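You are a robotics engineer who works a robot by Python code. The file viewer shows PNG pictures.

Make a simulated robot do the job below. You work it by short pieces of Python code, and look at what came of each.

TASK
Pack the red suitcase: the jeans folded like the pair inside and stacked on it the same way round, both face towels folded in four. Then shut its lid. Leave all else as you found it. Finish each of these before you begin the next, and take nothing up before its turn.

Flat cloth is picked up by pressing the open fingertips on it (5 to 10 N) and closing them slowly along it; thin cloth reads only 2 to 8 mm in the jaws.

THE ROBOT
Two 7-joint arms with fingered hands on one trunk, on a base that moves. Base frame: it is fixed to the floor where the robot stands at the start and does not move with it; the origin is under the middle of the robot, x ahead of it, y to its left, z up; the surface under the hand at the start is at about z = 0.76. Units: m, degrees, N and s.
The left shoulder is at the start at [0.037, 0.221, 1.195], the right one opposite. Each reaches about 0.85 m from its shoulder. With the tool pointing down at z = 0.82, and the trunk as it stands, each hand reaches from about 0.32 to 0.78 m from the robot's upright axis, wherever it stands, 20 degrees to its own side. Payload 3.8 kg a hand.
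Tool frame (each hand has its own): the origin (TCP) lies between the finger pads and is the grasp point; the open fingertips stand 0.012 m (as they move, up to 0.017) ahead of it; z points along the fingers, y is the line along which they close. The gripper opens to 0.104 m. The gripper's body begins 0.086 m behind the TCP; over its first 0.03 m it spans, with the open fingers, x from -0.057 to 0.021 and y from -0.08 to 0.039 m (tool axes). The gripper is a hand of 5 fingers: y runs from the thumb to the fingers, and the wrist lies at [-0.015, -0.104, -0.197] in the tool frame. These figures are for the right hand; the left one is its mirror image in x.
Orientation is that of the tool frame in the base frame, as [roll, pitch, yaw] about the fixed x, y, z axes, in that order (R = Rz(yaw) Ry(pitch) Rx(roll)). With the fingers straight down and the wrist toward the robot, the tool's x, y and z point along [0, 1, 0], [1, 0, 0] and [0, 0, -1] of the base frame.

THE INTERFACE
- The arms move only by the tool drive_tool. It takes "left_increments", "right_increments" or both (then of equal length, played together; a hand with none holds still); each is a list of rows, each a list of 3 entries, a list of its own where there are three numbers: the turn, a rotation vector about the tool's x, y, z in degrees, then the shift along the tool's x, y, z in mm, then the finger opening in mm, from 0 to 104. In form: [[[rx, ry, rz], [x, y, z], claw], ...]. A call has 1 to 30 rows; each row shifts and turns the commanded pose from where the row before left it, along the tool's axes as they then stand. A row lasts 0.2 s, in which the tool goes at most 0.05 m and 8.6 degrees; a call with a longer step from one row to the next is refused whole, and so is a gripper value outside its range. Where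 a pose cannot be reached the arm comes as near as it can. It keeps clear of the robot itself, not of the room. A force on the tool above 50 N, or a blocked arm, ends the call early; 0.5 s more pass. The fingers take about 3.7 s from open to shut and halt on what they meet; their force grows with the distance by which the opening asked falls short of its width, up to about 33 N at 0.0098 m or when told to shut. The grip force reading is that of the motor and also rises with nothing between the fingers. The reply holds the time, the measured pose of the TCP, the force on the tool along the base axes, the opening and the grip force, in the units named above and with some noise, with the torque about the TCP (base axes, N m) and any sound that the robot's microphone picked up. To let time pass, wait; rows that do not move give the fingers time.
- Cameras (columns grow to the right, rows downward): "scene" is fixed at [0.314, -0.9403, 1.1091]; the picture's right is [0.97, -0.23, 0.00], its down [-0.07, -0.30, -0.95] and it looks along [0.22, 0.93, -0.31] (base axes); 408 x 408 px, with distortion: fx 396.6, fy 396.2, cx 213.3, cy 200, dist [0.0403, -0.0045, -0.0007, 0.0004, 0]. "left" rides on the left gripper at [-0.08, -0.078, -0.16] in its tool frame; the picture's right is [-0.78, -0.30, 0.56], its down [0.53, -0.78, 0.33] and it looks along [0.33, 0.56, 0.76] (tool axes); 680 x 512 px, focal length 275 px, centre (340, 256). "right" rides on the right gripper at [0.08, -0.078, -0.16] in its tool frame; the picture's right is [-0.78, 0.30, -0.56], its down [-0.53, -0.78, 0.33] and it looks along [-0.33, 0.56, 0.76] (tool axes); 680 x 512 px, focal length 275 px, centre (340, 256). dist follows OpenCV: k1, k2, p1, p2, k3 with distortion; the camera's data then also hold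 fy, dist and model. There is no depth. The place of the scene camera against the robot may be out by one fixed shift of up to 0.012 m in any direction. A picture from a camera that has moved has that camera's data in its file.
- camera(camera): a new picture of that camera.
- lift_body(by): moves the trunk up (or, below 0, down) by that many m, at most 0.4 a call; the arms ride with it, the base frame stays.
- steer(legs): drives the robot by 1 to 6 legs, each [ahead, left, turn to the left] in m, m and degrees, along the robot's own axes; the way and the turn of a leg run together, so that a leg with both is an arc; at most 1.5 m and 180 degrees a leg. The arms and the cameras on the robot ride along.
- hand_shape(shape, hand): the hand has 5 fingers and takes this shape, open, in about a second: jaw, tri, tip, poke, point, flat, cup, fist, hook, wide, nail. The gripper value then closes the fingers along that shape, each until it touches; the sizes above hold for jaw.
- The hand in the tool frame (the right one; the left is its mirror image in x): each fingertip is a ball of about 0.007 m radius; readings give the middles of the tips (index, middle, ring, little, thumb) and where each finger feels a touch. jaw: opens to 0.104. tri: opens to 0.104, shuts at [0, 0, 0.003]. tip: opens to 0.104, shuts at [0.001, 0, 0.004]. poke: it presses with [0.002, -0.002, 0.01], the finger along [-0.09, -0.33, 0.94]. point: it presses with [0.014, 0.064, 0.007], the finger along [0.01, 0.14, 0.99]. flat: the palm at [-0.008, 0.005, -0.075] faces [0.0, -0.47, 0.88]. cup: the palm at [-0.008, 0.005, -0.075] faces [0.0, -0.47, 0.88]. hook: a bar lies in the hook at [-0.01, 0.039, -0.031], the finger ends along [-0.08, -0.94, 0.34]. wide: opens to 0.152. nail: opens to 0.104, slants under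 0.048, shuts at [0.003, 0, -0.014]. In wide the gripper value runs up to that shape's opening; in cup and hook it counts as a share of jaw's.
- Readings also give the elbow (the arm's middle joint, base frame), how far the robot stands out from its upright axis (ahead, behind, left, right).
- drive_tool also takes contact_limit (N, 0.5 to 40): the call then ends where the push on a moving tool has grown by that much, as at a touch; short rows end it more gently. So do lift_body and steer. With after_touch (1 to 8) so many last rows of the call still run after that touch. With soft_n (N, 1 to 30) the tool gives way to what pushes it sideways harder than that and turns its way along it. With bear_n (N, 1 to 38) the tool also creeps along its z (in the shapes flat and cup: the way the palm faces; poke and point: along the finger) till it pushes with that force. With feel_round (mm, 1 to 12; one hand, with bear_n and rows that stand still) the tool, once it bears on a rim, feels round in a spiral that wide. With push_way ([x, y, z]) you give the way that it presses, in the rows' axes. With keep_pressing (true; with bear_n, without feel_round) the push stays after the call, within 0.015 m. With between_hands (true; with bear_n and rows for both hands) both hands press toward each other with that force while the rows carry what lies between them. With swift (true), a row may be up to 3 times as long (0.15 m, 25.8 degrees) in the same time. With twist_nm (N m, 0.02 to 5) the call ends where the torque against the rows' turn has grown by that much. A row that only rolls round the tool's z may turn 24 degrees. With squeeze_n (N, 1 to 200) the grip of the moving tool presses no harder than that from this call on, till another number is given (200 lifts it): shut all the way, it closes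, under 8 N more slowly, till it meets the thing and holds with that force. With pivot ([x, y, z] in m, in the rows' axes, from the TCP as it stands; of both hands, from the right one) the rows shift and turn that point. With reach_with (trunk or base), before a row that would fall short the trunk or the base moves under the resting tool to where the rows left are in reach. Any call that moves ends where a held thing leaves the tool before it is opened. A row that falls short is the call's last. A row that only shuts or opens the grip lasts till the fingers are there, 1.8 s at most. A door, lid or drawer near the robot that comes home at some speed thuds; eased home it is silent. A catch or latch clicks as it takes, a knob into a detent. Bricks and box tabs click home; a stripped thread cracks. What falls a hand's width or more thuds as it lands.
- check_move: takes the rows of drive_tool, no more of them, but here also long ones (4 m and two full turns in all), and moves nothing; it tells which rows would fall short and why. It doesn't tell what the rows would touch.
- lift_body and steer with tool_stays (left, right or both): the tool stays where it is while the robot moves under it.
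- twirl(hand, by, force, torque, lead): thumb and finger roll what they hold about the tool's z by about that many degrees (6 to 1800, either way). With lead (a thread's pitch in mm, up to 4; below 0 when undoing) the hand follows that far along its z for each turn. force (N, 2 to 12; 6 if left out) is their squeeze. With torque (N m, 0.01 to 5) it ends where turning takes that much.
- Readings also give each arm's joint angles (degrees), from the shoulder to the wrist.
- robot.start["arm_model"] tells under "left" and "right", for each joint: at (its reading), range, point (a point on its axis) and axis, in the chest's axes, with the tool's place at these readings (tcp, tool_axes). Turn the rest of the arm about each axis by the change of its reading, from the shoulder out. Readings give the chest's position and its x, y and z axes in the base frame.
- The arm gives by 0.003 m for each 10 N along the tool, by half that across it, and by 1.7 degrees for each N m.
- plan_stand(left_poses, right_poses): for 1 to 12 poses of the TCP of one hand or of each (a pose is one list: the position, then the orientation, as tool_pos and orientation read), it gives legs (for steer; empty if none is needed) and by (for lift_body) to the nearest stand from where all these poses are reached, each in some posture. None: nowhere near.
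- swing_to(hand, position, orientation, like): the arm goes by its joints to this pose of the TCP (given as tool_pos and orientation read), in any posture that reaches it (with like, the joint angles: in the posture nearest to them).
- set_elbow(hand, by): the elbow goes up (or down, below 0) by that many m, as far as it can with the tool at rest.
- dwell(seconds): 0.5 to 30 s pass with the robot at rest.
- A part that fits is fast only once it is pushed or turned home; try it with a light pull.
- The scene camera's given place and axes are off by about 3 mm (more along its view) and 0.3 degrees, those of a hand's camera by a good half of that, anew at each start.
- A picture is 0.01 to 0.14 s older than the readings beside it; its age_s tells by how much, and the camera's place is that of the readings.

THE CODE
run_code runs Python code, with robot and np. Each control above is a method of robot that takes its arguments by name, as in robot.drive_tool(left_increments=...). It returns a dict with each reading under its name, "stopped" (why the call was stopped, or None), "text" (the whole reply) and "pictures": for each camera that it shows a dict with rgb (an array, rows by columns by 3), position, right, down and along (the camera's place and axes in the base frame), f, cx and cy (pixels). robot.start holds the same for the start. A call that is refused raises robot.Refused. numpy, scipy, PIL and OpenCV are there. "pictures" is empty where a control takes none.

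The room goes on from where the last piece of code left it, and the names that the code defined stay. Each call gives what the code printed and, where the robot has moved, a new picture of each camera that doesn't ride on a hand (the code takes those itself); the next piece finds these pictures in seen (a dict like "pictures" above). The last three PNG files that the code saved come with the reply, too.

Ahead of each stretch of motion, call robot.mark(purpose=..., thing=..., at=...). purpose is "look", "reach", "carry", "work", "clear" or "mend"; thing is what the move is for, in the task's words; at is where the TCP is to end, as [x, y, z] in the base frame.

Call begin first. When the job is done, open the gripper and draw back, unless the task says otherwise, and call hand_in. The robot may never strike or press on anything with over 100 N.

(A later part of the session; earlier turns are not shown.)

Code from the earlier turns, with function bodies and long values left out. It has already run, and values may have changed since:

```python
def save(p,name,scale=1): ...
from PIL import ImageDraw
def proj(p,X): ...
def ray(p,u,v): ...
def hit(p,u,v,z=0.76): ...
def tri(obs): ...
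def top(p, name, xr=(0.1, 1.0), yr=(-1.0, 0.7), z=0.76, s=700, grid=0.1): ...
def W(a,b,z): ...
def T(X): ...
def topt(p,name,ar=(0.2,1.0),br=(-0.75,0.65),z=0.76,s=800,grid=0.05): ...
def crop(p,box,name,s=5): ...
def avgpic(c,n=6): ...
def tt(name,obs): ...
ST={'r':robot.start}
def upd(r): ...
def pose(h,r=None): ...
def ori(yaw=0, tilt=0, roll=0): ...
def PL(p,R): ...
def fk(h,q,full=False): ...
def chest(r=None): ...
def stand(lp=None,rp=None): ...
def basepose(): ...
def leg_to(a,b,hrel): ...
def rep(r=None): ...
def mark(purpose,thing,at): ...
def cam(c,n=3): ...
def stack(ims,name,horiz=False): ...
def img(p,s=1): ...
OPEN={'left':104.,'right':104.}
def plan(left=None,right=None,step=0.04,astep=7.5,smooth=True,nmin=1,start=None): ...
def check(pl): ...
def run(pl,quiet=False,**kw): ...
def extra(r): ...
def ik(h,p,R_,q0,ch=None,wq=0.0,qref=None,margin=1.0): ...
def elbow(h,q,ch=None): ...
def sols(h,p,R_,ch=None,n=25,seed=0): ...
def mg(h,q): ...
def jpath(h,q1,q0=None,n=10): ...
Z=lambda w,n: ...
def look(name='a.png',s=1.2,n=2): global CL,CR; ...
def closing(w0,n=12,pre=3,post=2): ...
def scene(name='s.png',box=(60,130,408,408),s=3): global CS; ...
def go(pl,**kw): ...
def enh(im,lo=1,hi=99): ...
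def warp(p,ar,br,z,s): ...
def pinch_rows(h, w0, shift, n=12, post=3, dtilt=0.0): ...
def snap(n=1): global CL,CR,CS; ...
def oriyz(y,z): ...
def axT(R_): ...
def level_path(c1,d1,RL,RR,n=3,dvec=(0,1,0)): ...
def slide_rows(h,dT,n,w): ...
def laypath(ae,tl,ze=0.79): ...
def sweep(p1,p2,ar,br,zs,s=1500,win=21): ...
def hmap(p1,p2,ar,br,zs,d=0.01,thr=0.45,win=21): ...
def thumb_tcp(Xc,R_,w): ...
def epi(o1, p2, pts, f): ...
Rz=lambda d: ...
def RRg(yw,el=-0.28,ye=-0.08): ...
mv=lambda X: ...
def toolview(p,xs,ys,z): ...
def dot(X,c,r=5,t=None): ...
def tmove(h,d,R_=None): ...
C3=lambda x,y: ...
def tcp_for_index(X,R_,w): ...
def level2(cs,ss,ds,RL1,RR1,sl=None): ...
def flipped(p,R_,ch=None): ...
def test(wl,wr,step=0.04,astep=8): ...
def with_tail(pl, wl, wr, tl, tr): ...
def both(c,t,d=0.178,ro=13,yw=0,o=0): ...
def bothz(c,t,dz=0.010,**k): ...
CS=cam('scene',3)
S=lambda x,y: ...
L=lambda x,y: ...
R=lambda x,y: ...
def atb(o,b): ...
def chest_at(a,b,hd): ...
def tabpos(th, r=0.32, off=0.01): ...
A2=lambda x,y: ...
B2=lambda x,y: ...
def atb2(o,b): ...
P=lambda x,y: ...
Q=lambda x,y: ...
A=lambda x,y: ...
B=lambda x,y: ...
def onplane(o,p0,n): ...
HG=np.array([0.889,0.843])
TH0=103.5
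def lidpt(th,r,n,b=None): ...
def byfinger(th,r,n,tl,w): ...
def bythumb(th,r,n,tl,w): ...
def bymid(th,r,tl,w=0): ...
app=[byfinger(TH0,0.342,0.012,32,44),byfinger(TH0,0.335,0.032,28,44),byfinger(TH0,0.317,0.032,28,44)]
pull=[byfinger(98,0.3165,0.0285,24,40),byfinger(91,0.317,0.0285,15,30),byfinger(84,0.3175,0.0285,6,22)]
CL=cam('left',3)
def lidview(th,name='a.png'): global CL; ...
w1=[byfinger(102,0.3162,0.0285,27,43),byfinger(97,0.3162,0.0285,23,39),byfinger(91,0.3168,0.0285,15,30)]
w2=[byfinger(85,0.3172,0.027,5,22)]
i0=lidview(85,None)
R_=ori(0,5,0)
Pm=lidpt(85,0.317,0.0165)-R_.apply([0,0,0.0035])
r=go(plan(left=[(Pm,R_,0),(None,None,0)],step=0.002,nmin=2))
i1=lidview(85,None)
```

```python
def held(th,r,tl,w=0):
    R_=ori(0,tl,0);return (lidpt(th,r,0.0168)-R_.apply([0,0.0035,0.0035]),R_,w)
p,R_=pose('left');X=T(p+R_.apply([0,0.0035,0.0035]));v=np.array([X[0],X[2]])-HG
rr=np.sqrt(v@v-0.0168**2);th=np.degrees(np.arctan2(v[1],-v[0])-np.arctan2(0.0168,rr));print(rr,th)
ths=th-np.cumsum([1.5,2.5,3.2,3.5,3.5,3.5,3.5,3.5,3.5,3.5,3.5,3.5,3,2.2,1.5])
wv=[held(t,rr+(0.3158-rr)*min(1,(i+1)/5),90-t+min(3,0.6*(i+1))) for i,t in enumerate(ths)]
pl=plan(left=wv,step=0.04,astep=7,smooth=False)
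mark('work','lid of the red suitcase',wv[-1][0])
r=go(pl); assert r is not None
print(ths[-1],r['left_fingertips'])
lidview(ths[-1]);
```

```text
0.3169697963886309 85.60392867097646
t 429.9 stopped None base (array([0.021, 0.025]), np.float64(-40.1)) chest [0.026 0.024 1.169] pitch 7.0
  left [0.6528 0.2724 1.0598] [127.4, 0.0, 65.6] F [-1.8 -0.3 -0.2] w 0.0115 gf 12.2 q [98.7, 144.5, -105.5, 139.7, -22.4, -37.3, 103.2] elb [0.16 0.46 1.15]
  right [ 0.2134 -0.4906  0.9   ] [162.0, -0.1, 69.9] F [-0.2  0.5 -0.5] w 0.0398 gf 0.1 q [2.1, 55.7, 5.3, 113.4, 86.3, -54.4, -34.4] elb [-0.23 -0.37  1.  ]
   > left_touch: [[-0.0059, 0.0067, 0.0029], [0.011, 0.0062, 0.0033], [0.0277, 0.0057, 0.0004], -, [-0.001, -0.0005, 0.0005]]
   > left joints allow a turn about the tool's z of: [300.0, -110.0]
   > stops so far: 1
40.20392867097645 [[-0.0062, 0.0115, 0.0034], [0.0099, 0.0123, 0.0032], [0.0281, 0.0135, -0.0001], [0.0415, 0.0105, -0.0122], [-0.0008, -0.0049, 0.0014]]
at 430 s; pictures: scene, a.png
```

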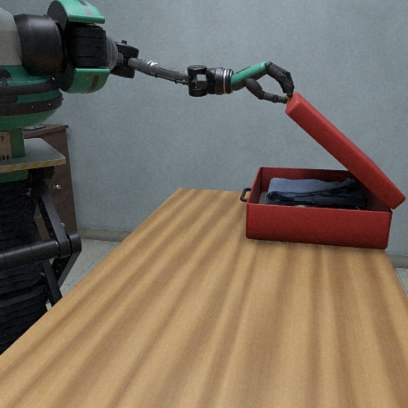

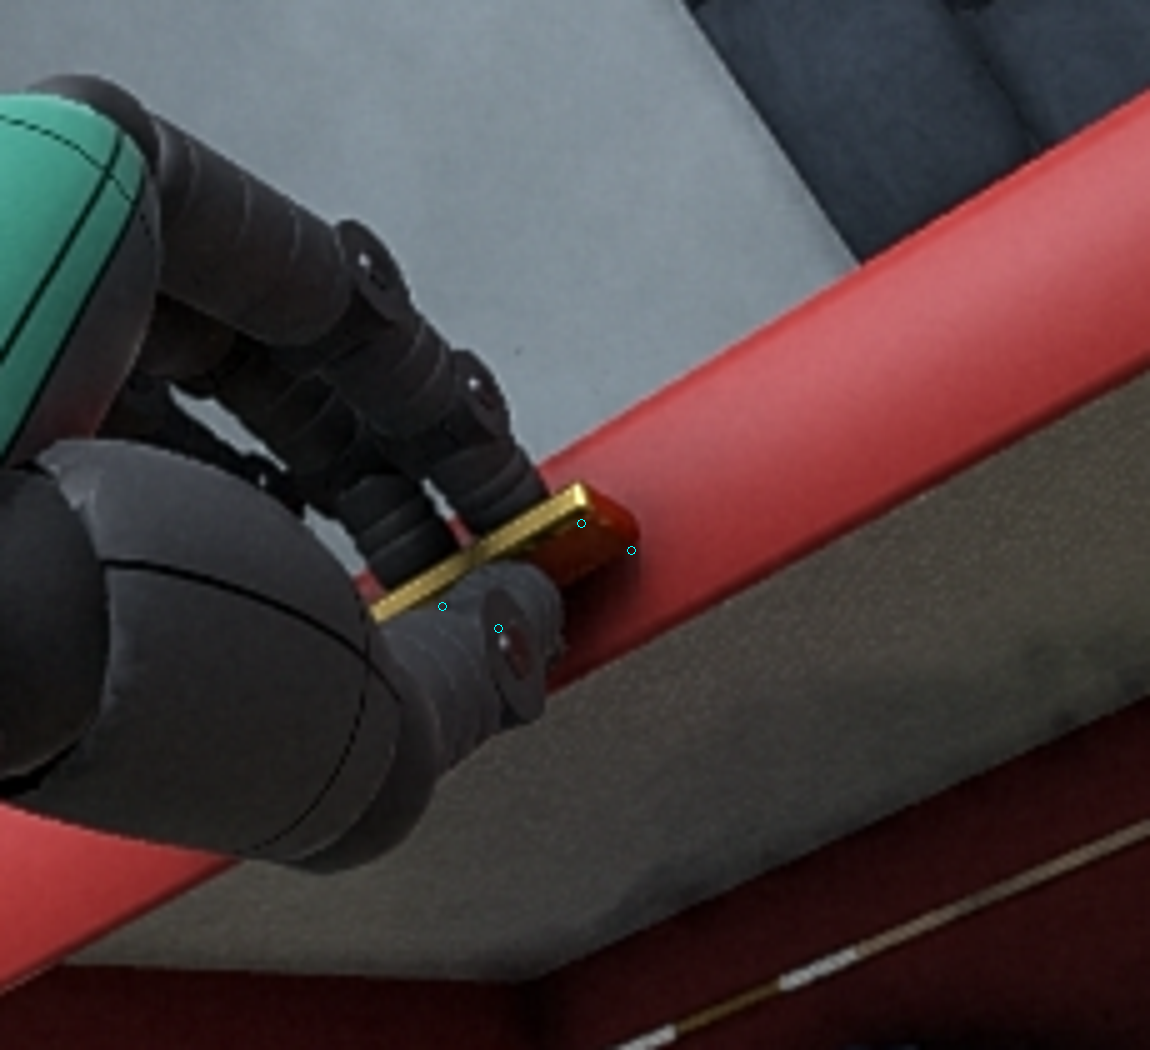

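```python
rep()
scene('s.png',(150,60,408,340),4)
CL=cam('left',2);img(CL,1.6).save('b.png')
lidview(40)
print(ST['r']['text'])
```

```text
t 429.9 stopped None base (array([0.021, 0.025]), np.float64(-40.1)) chest [0.026 0.024 1.169] pitch 7.0
  left [0.6528 0.2724 1.0598] [127.4, 0.0, 65.6] F [-1.8 -0.3 -0.2] w 0.0115 gf 12.2 q [98.7, 144.5, -105.5, 139.7, -22.4, -37.3, 103.2] elb [0.16 0.46 1.15]
  right [ 0.2134 -0.4906  0.9   ] [162.0, -0.1, 69.9] F [-0.2  0.5 -0.5] w 0.0398 gf 0.1 q [2.1, 55.7, 5.3, 113.4, 86.3, -54.4, -34.4] elb [-0.23 -0.37  1.  ]
clock: 429.9
left_tool_pos: [0.707, -0.0228, 1.0598]
left_orientation: [127.4, 0.0, 65.6]
left_contact_force: [-1.8, 0.5, -0.2]
left_torque: [-0.06, -0.05, -0.04]
left_grip_width: 0.0115
left_gripper_force: 12.2
left_shape: jaw
left_fingertips: [[-0.0062, 0.0115, 0.0034], [0.0099, 0.0123, 0.0032], [0.0281, 0.0135, -0.0001], [0.0415, 0.0105, -0.0122], [-0.0008, -0.0049, 0.0014]]
left_touch: [[-0.0059, 0.0067, 0.0029], [0.011, 0.0062, 0.0033], [0.0277, 0.0057, 0.0004], -, [-0.001, -0.0005, 0.0005]]
left_joint angles: [98.7, 144.5, -105.5, 139.7, -22.4, -37.3, 103.2]
left_elbow: [0.331, 0.351, 1.15]
right_tool_pos: [-0.0093, -0.5349, 0.9]
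right_orientation: [162.0, -0.1, 69.9]
right_contact_force: [0.0, 0.5, -0.5]
right_torque: [-0.04, -0.06, -0.06]
right_grip_width: 0.0398
right_gripper_force: 0.1
right_shape: jaw
right_fingertips: [[0.0057, 0.0276, 0.0042], [-0.0113, 0.0275, 0.0039], [-0.0278, 0.0272, 0.001], [-0.0428, 0.0288, -0.012], [0.0002, -0.0276, 0.0026]]
right_joint angles: [2.1, 55.7, 5.3, 113.4, 86.3, -54.4, -34.4]
right_elbow: [-0.363, -0.237, 1.001]
left joints allow a turn about the tool's z of: [300.0, -110.0]
trunk travel left (down, up): [-0.242, 0.214]
robot x, y, heading: [0.0294, 0.0141, -64.6]
stands out: [0.54, 0.39, 0.63, 0.54]
chest position: [0.0335, 0.0109, 1.1692]
chest axes: [[0.4229, -0.8979, -0.122], [0.9047, 0.4261, 0.0002], [0.0517, -0.1104, 0.9925]]
stops so far: 1
at 430 s; pictures: s.png, b.png, a.png
```

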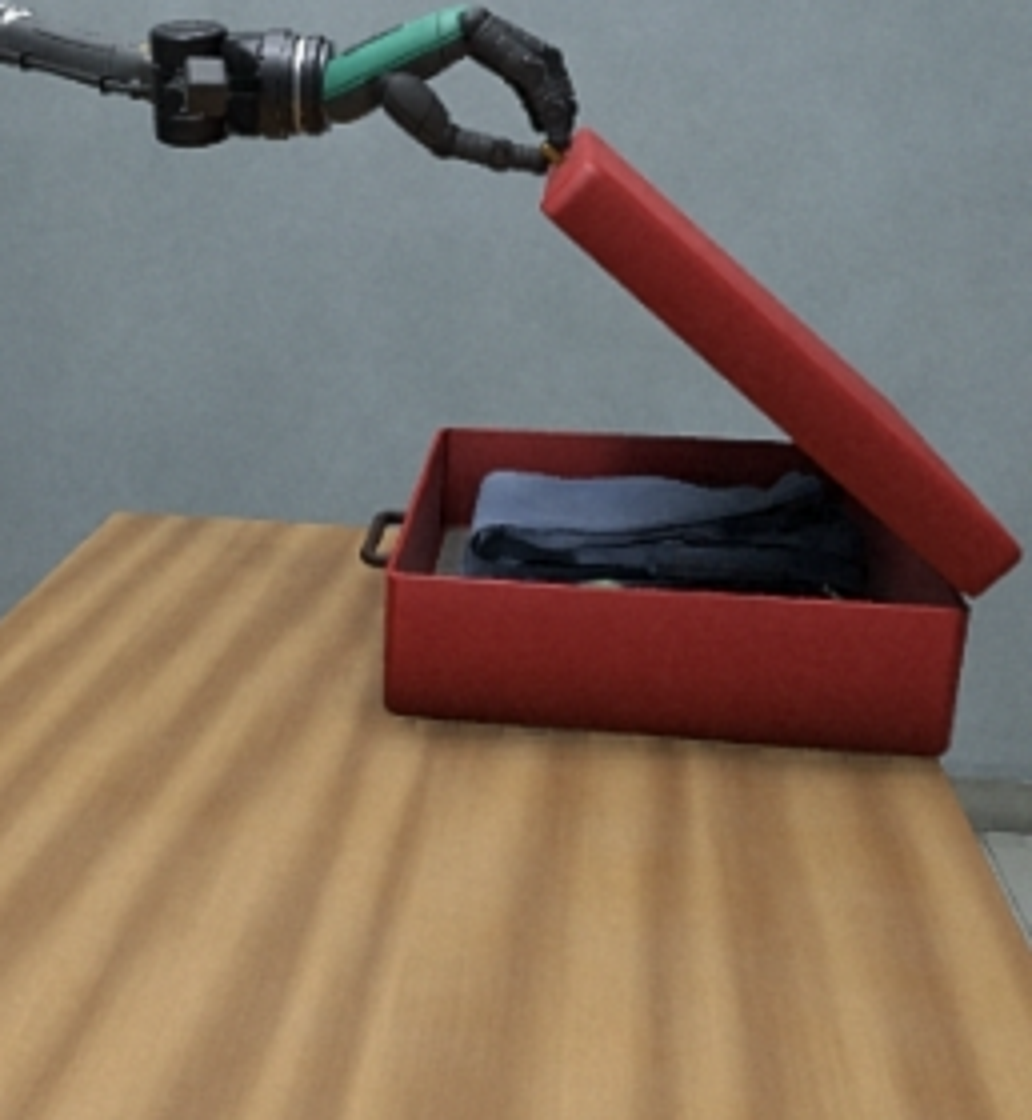

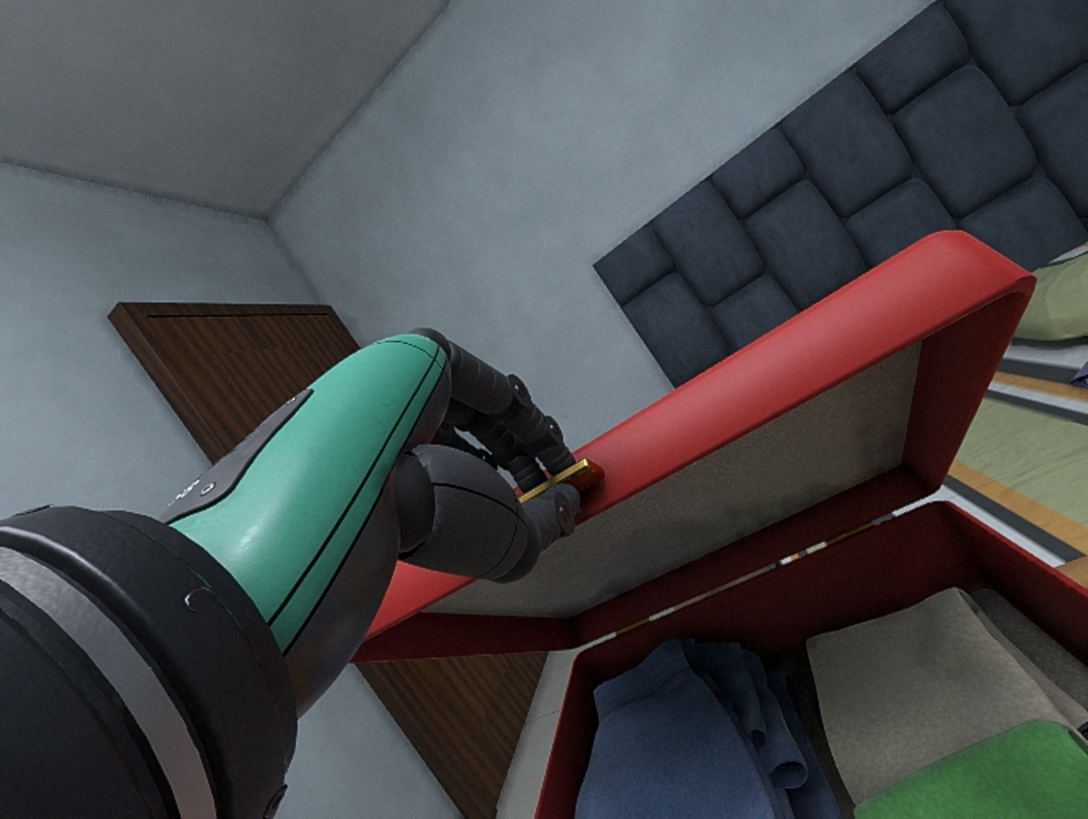

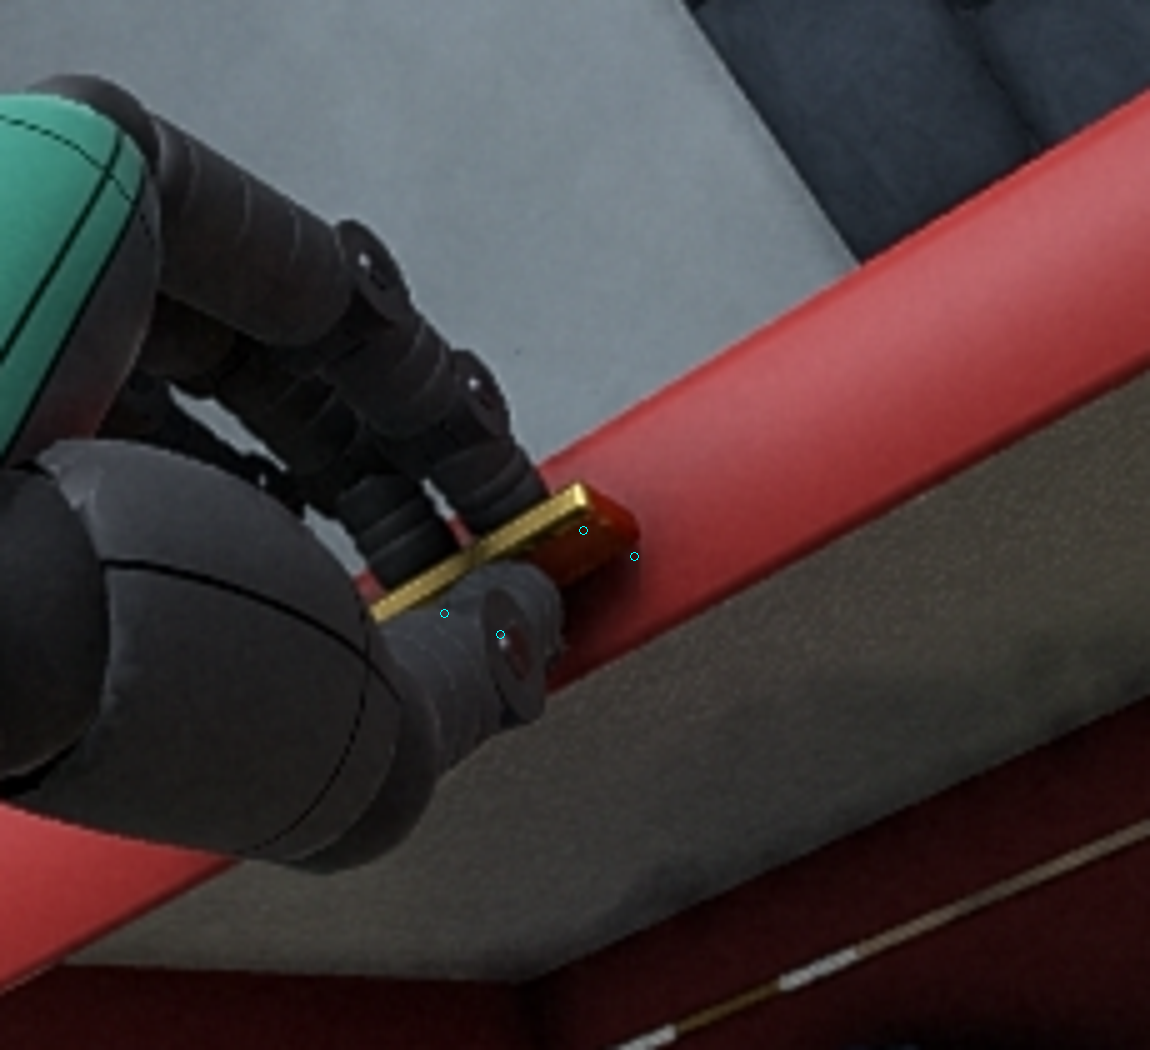

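```python
HG2=np.array([0.892,0.843])
p0,R0=pose('left')
FI=np.array([0,0.0118,0.0033])
f0=T(p0+R0.apply(FI)); d=f0[[0,2]]-HG2
RF=np.linalg.norm(d); A0=np.degrees(np.arctan2(d[1],-d[0])); print('finger r',RF,'angle',A0,'n-angle',np.degrees(0.025/0.315))
TH0=A0-np.degrees(0.025/0.315); print('lid angle',TH0)
B0=T(p0)[1]
def arc(th,tl,dr=0.0,w=0):
    t=np.radians(A0-TH0+th);x=HG2+(RF+dr)*np.array([-np.cos(t),np.sin(t)])
    R_=ori(0,tl,0);return (W(x[0],B0,x[1])-R_.apply(FI),R_,w)
print(T(arc(TH0,52.7)[0]),T(p0))
wp=[arc(34,56),arc(28,59.5),arc(22,62.5),arc(16,65.5),arc(10,68),arc(5,69.5),arc(0,70.5)]
for x in wp: print(np.round(T(x[0]),4),'wrist',np.round(T(x[0]+x[1].apply([0.015,-0.104,-0.197])),3))
print(OPEN)
pl=plan(left=wp,step=0.02);r=check(pl)
wr=p0+R0.apply([0.015,-0.104,-0.197])
for dz in (0,-0.04,0.04): print(dz,(proj(CS,wr+[0,0,dz])-[150,60])*4)
print(robot.start['arm_model']['left'])
```

```text
finger r 0.3207534312090012 angle 44.33761332951534 n-angle 4.547284088339867
lid angle 39.79032924117548
[0.65281049 0.27244101 1.05978293] [0.65279762 0.27244101 1.0598    ]
[0.6318 0.2724 1.0349] wrist [0.41  0.287 1.059]
[0.6128 0.2724 1.0071] wrist [0.39  0.287 1.017]
[0.5967 0.2724 0.9774] wrist [0.374 0.287 0.976]
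[0.5838 0.2724 0.9462] wrist [0.361 0.287 0.933]
[0.574  0.2724 0.9139] wrist [0.352 0.287 0.891]
[0.5685 0.2724 0.8863] wrist [0.348 0.287 0.858]
[0.5652 0.2724 0.8584] wrist [0.345 0.287 0.826]
{'left': 0.0, 'right': 40.0}
rows 14 left hand would fall short: row 14 (row 14: joint 3, 6 at its end (1 is at the shoulder); short by 0.005 m and 0.0 degrees; another posture of the arm reaches the last pose; with reach_with the robot looks for a place from which the rows are in reach)
left fingertips at the last pose, as now bent (base frame): [[0.631, 0.006, 0.868], [0.638, 0.02, 0.869], [0.643, 0.038, 0.871], [0.638, 0.056, 0.872], [0.627, 0.013, 0.854]]
0 [185.63266999  66.95477298]
-0.04 [186.51030724 133.65187759]
0.04 [184.72438563  -1.62974219]
{'at': [93.3, 8.68, -77.07, 94.42, 51.42, -97.53, 78.65], 'range': [[-66.0, 170.0], [-23.0, 147.0], [-147.0, 147.0], [2.0, 144.0], [-164.0, 164.0], [-115.0, 115.0], [-172.0, 172.0]], 'point': [[0.0397, 0.1522, 0.0002], [0.0397, 0.2212, 0.0002], [0.1262, 0.2345, 0.0052], [0.3319, 0.2368, 0.0238], [0.3673, 0.1371, 0.0498], [0.3802, -0.0798, 0.1004], [0.4174, -0.0796, 0.0599]], 'axis': [[0.0, -1.0, 0.0001], [-0.0578, 0.0001, 0.9983], [-0.9869, -0.151, -0.0571], [0.0901, -0.2213, -0.971], [-0.0576, 0.9722, -0.2269], [-0.7211, -0.1977, -0.664], [-0.6769, -0.0032, 0.7361]], 'slides': [False, False, False, False, False, False, False], 'tcp': [0.5034, -0.0941, -0.0857], 'tool_axes': [[-0.0027, 1.0, 0.0018], [0.9952, 0.0026, 0.0976], [0.0976, 0.002, -0.9952]]}
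at 430 s; pictures: scene
```

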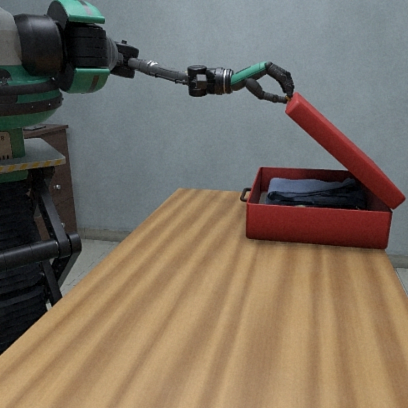

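```python
for te in (69,68,67,66,65):
    wp=[arc(34,55.5),arc(28,58.5),arc(22,61.2),arc(16,63.5),arc(10,min(65.5,te)),arc(5,min(te,67)),arc(0,te),arc(-1,te)]
    pl=plan(left=wp,step=0.02);print(te,robot.check_move(**pl)['text'].split('\n')[0])
```

```text
69 every row is in reach
68 every row is in reach
67 every row is in reach
66 every row is in reach
65 every row is in reach
at 430 s; pictures: scene
```

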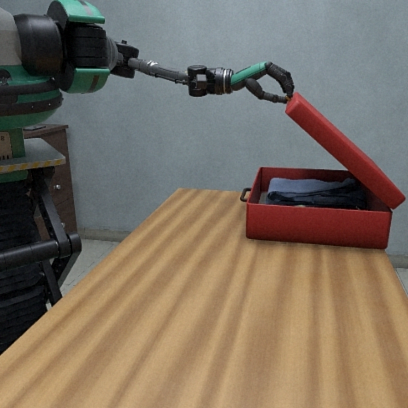

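```python
wp=[arc(34,56),arc(28,59.3),arc(22,62.3),arc(16,65,-0.0005),arc(9,67.5,-0.001)]
mark('work','suitcase lid',wp[-1][0])
pl=plan(left=wp,step=0.02)
r=go(pl,contact_limit=10,squeeze_n=10);assert r
print(r['left_fingertips'],r['left_touch'],r['left_torque'])
scene('s.png',(150,120,408,300),4)
CL=cam('left',2);img(CL,1.6).save('b.png')
lidview(9)
```

```text
t 437.3 stopped None base (array([0.021, 0.025]), np.float64(-40.1)) chest [0.026 0.024 1.17 ] pitch 7.0
  left [0.5736 0.2731 0.909 ] [112.4, 0.0, 65.7] F [-0.3 -2.2 -0.6] w 0.0067 gf 9.6 q [83.7, 116.0, -146.3, 125.3, -72.3, -92.7, 145.9] elb [0.29 0.45 1.17]
  right [ 0.2136 -0.4905  0.8999] [162.0, -0.1, 70.0] F [-0.1  0.5 -0.2] w 0.0398 gf 0.1 q [2.1, 55.7, 5.2, 113.3, 86.3, -54.4, -34.5] elb [-0.23 -0.37  1.  ]
   > left_touch: [[-0.0061, 0.0057, 0.0057], [0.0109, 0.0057, 0.0044], [0.028, 0.006, 0.0023], -, [-0.001, -0.0016, 0.0007]]
   > left joints allow a turn about the tool's z of: [250.0, -40.0]
   > stops so far: 1
[[-0.0061, 0.0113, 0.0038], [0.0116, 0.0112, 0.0034], [0.0282, 0.0105, 0.0012], [0.0416, 0.0097, -0.0113], [-0.001, -0.0072, 0.0022]] [[-0.0061, 0.0057, 0.0057], [0.0109, 0.0057, 0.0044], [0.028, 0.006, 0.0023], None, [-0.001, -0.0016, 0.0007]] [-0.08, -0.09, -0.04]
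at 437 s; pictures: scene, s.png, b.png, a.png
```

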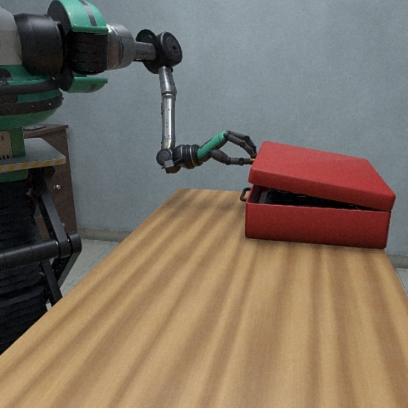

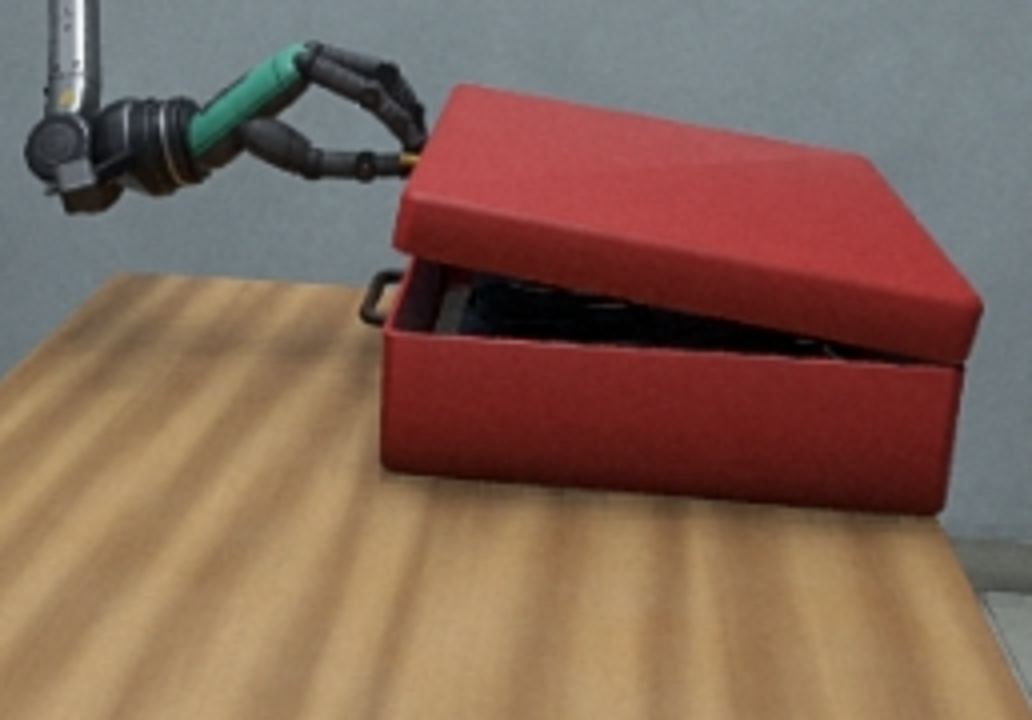

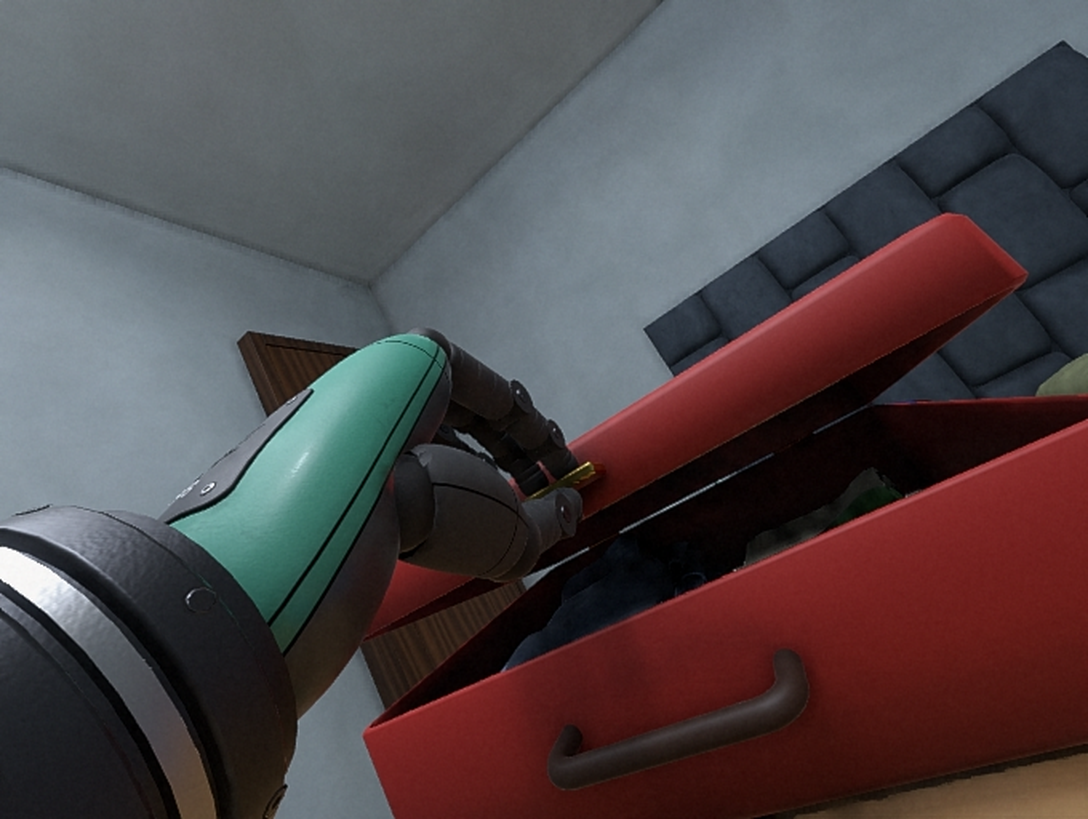

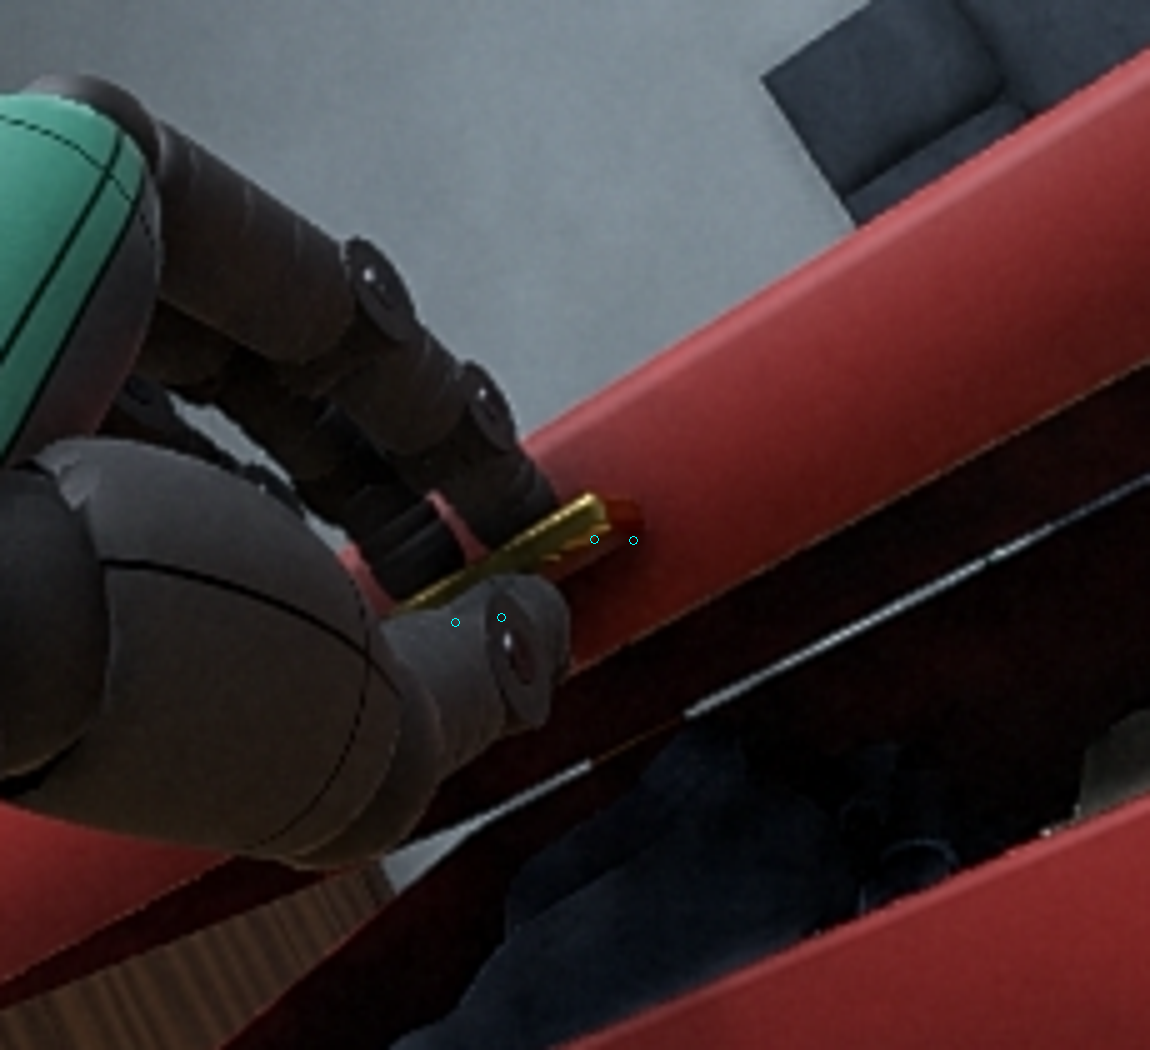

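```python
p1,R1=pose('left')
im=crop(CS,(150,125,200,185),None,16);d=ImageDraw.Draw(im)
wr=p1+R1.apply([0.015,-0.104,-0.197]);print(T(wr))
for dz in (0,-0.02,-0.04,-0.06):
    u,v=(proj(CS,wr+[0,0,dz])-[150,125]+0.5)*16;d.ellipse([u-4,v-4,u+4,v+4],outline=(0,255,255));d.text((u+6,v),str(dz))
cm=p1+R1.apply([-0.08,-0.078,-0.16]);print(T(cm));u,v=(proj(CS,cm)-[150,125]+0.5)*16;d.ellipse([u-4,v-4,u+4,v+4],outline=(255,255,0))
im.save('a.png')
CR=cam('right',2);img(CR,1.6).save('b.png')
```

```text
[0.35179375 0.28728453 0.88791808]
[0.39624113 0.19243911 0.89785667]
at 437 s; pictures: a.png, b.png
```

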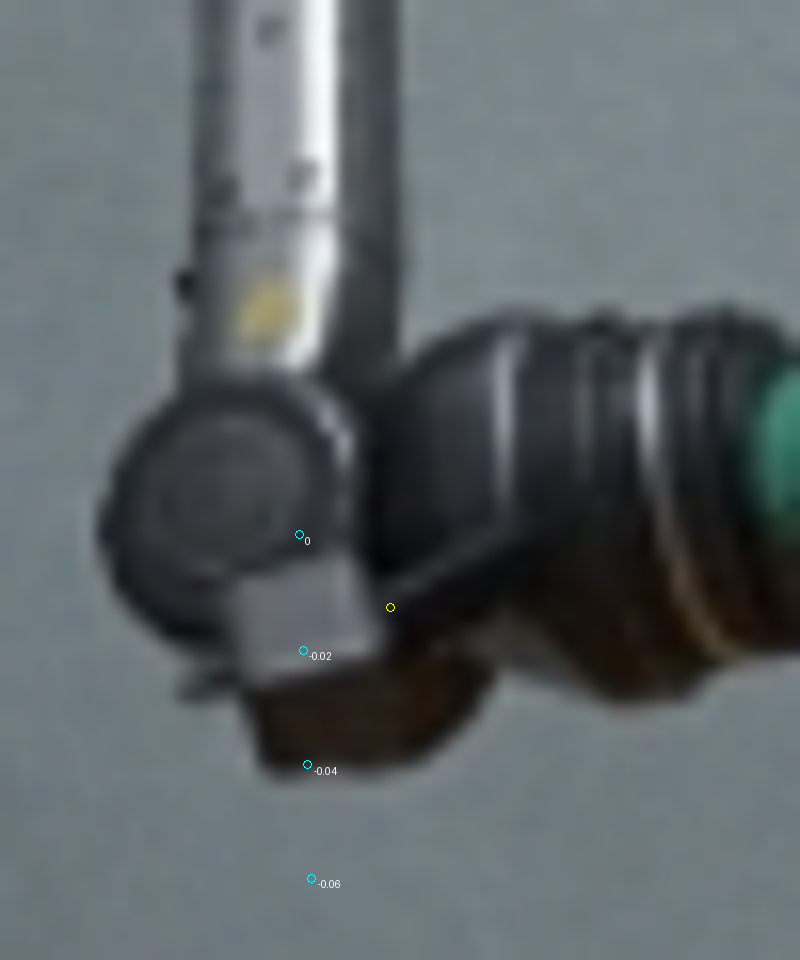

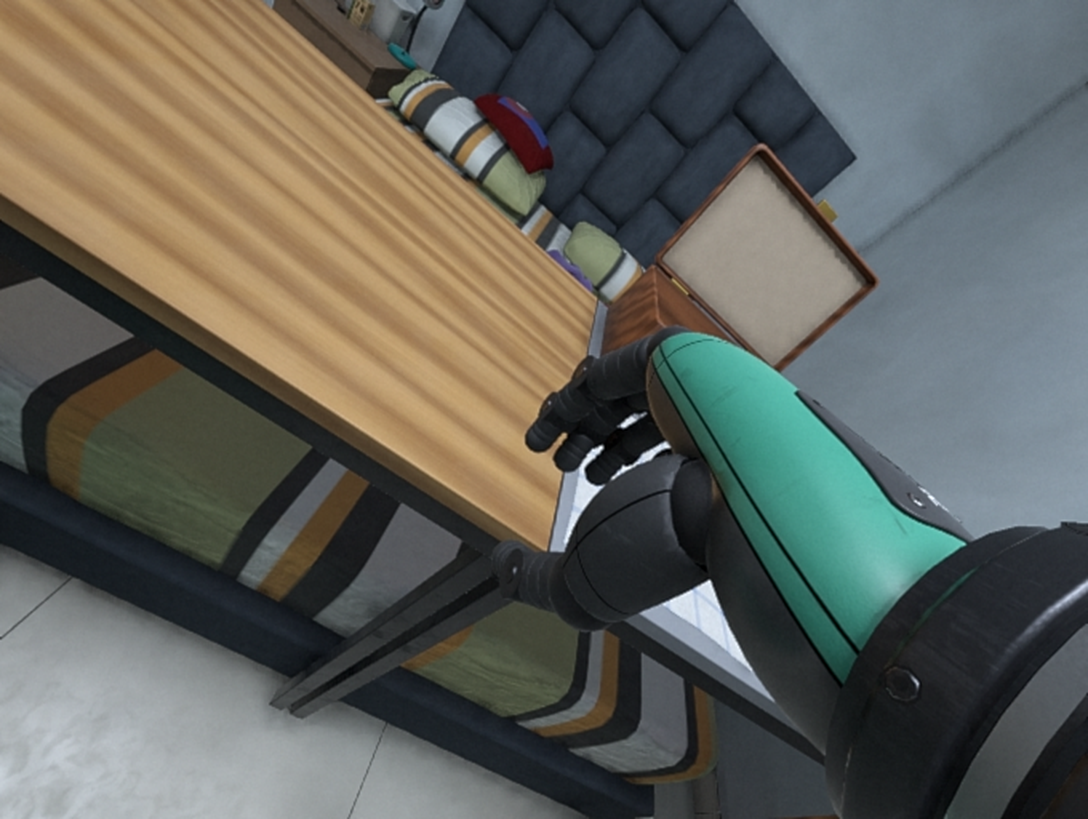

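```python
wp=[arc(5,68.3,-0.001),arc(2,68.6,-0.001),arc(0.5,68.6,-0.001),arc(-1.0,68.6,-0.001)]
mark('work','suitcase lid',wp[-2][0])
pl=plan(left=wp,step=[0.01,0.006,0.003,0.002])
r=go(pl,contact_limit=6);assert r
print(r['left_fingertips'],r['left_touch'],r['left_torque'])
scene('s.png',(150,140,408,280),4)
CL=cam('left',2);img(CL,1.6).save('b.png')
lidview(0)
```

```text
t 440.6 stopped stopped in row 12 (left hand): the force on the tool changed by as much as was asked; the commanded pose now lies on the row's line, as far along as the tool got base (array([0.021, 0.025]), np.float64(-40.1)) chest [0.026 0.024 1.17 ] pitch 7.0
  left [0.5663 0.2724 0.8608] [111.5, 0.0, 65.6] F [-0.1 -0.   0.4] w 0.0079 gf 10.4 q [71.4, 93.7, -147.0, 116.1, -59.9, -113.0, 154.1] elb [0.38 0.4  1.14]
  right [ 0.2135 -0.4903  0.8999] [162.0, -0.2, 69.9] F [-0.1  0.4 -0.1] w 0.0398 gf 0.1 q [2.1, 55.7, 5.2, 113.3, 86.3, -54.4, -34.5] elb [-0.23 -0.37  1.  ]
   > left_touch: [[-0.0061, 0.0082, 0.0063], [0.0108, 0.0072, 0.0054], [0.0271, 0.0072, 0.0033], -, [-0.0014, -0.0002, 0.0011]]
   > left joints allow a turn about the tool's z of: [130.0, 0.0]
   > stops so far: 1
   > stopped in row 12 (left hand): the force on the tool changed by as much as was asked; the commanded pose now lies on the row's line, as far along as the tool got
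[[-0.0058, 0.0129, 0.0044], [0.0108, 0.0131, 0.0041], [0.0269, 0.0116, 0.0007], [0.0416, 0.0097, -0.0113], [-0.001, -0.0061, 0.0028]] [[-0.0061, 0.0082, 0.0063], [0.0108, 0.0072, 0.0054], [0.0271, 0.0072, 0.0033], None, [-0.0014, -0.0002, 0.0011]] [-0.06, -0.17, 0.0]
at 441 s; pictures: scene, s.png, b.png, a.png
```

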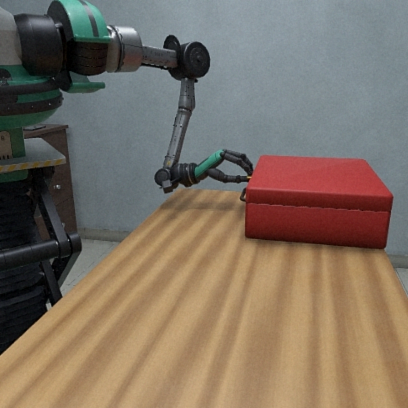

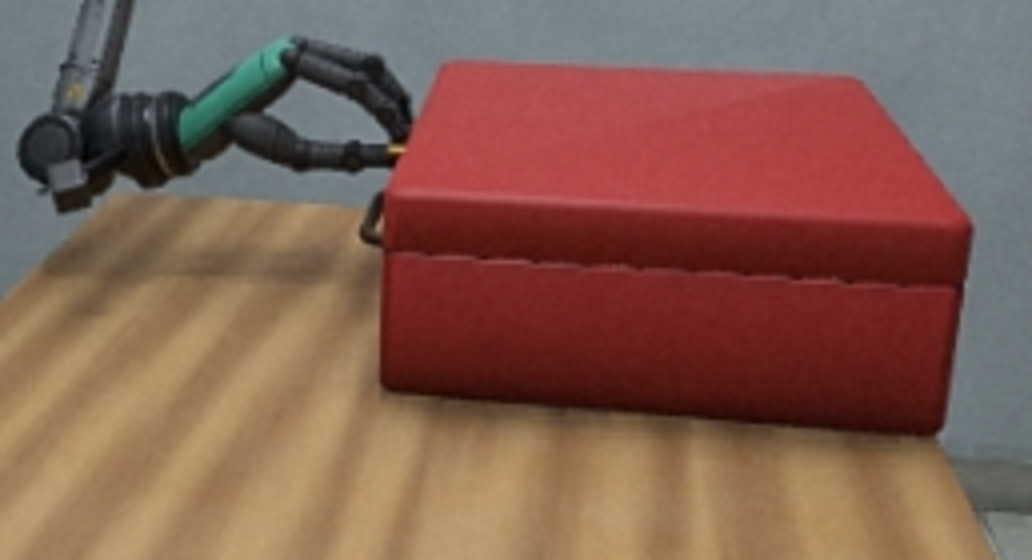

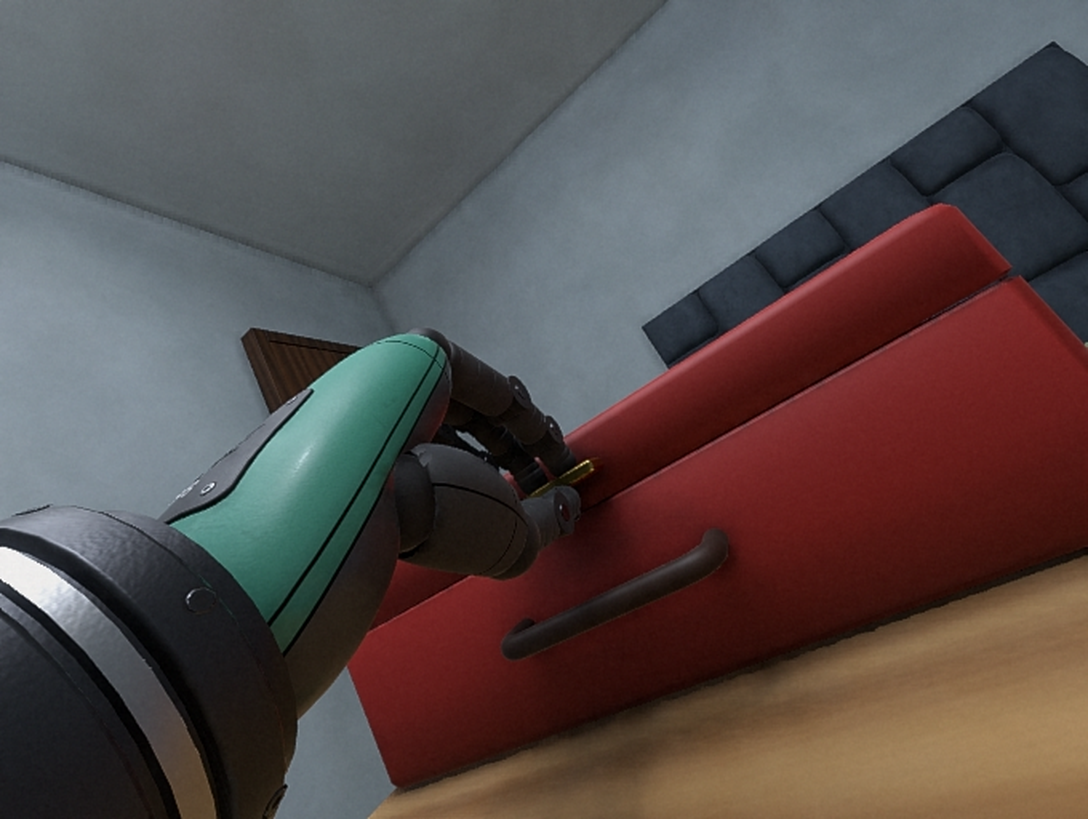

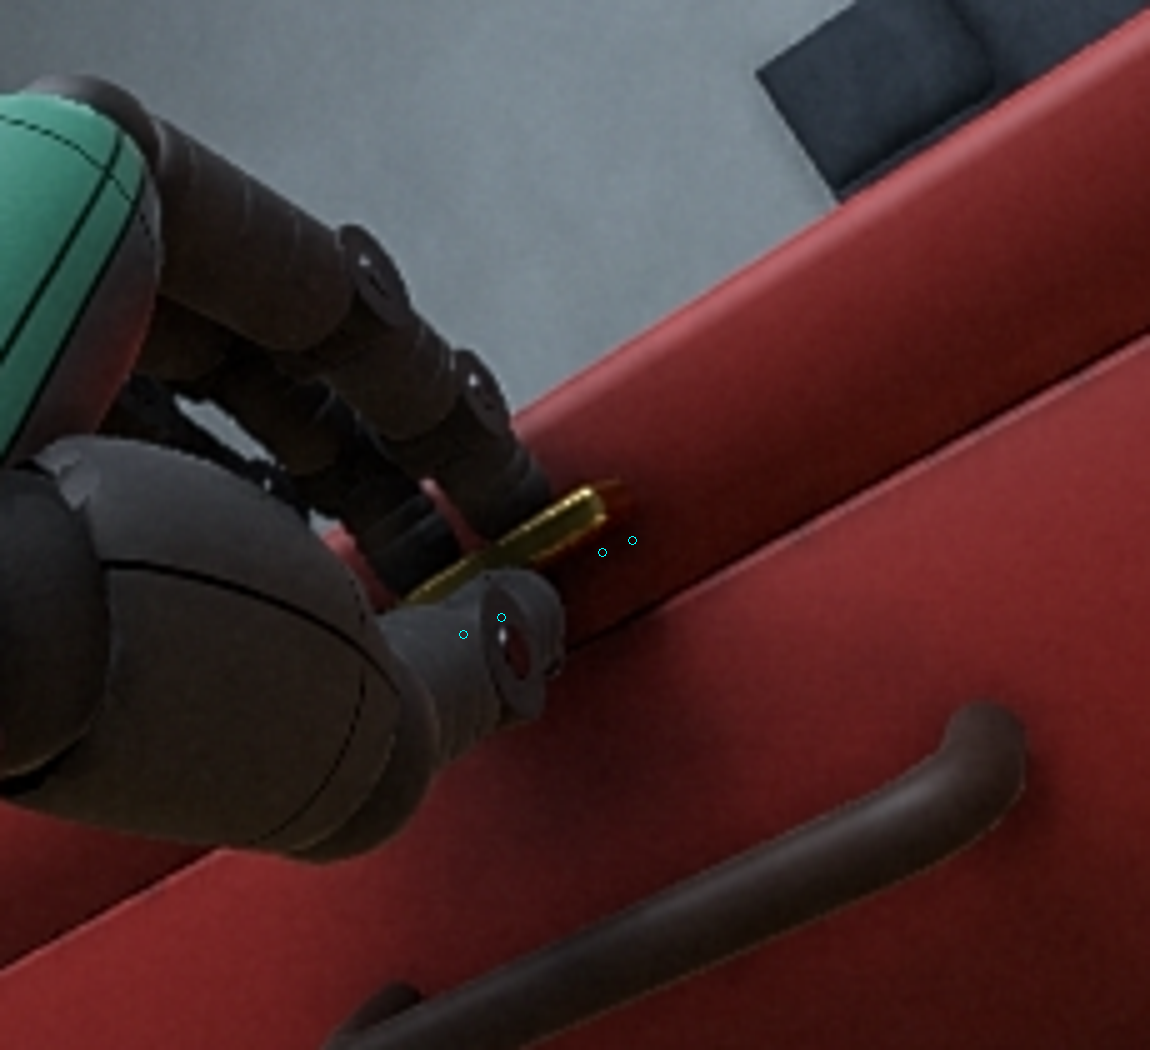

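```python
CS=cam('scene',6);CL=cam('left',4)
crop(CS,(236,180,400,230),'s.png',8)
crop(CL,(560,110,680,230),'a.png',8)
print(ST['r']['text'][-600:])
```

```text
right_joint angles: [2.1, 55.7, 5.2, 113.3, 86.3, -54.4, -34.5]
right_elbow: [-0.3619, -0.237, 1.0011]
left joints allow a turn about the tool's z of: [130.0, 0.0]
trunk travel left (down, up): [-0.242, 0.214]
robot x, y, heading: [0.0295, 0.0142, -64.6]
stands out: [0.54, 0.39, 0.58, 0.54]
chest position: [0.0335, 0.011, 1.1697]
chest axes: [[0.4231, -0.8979, -0.1214], [0.9046, 0.4262, 0.0], [0.0517, -0.1099, 0.9926]]
stops so far: 1
stopped in row 12 (left hand): the force on the tool changed by as much as was asked; the commanded pose now lies on the row's line, as far along as the tool got
at 441 s; pictures: s.png, a.png
```

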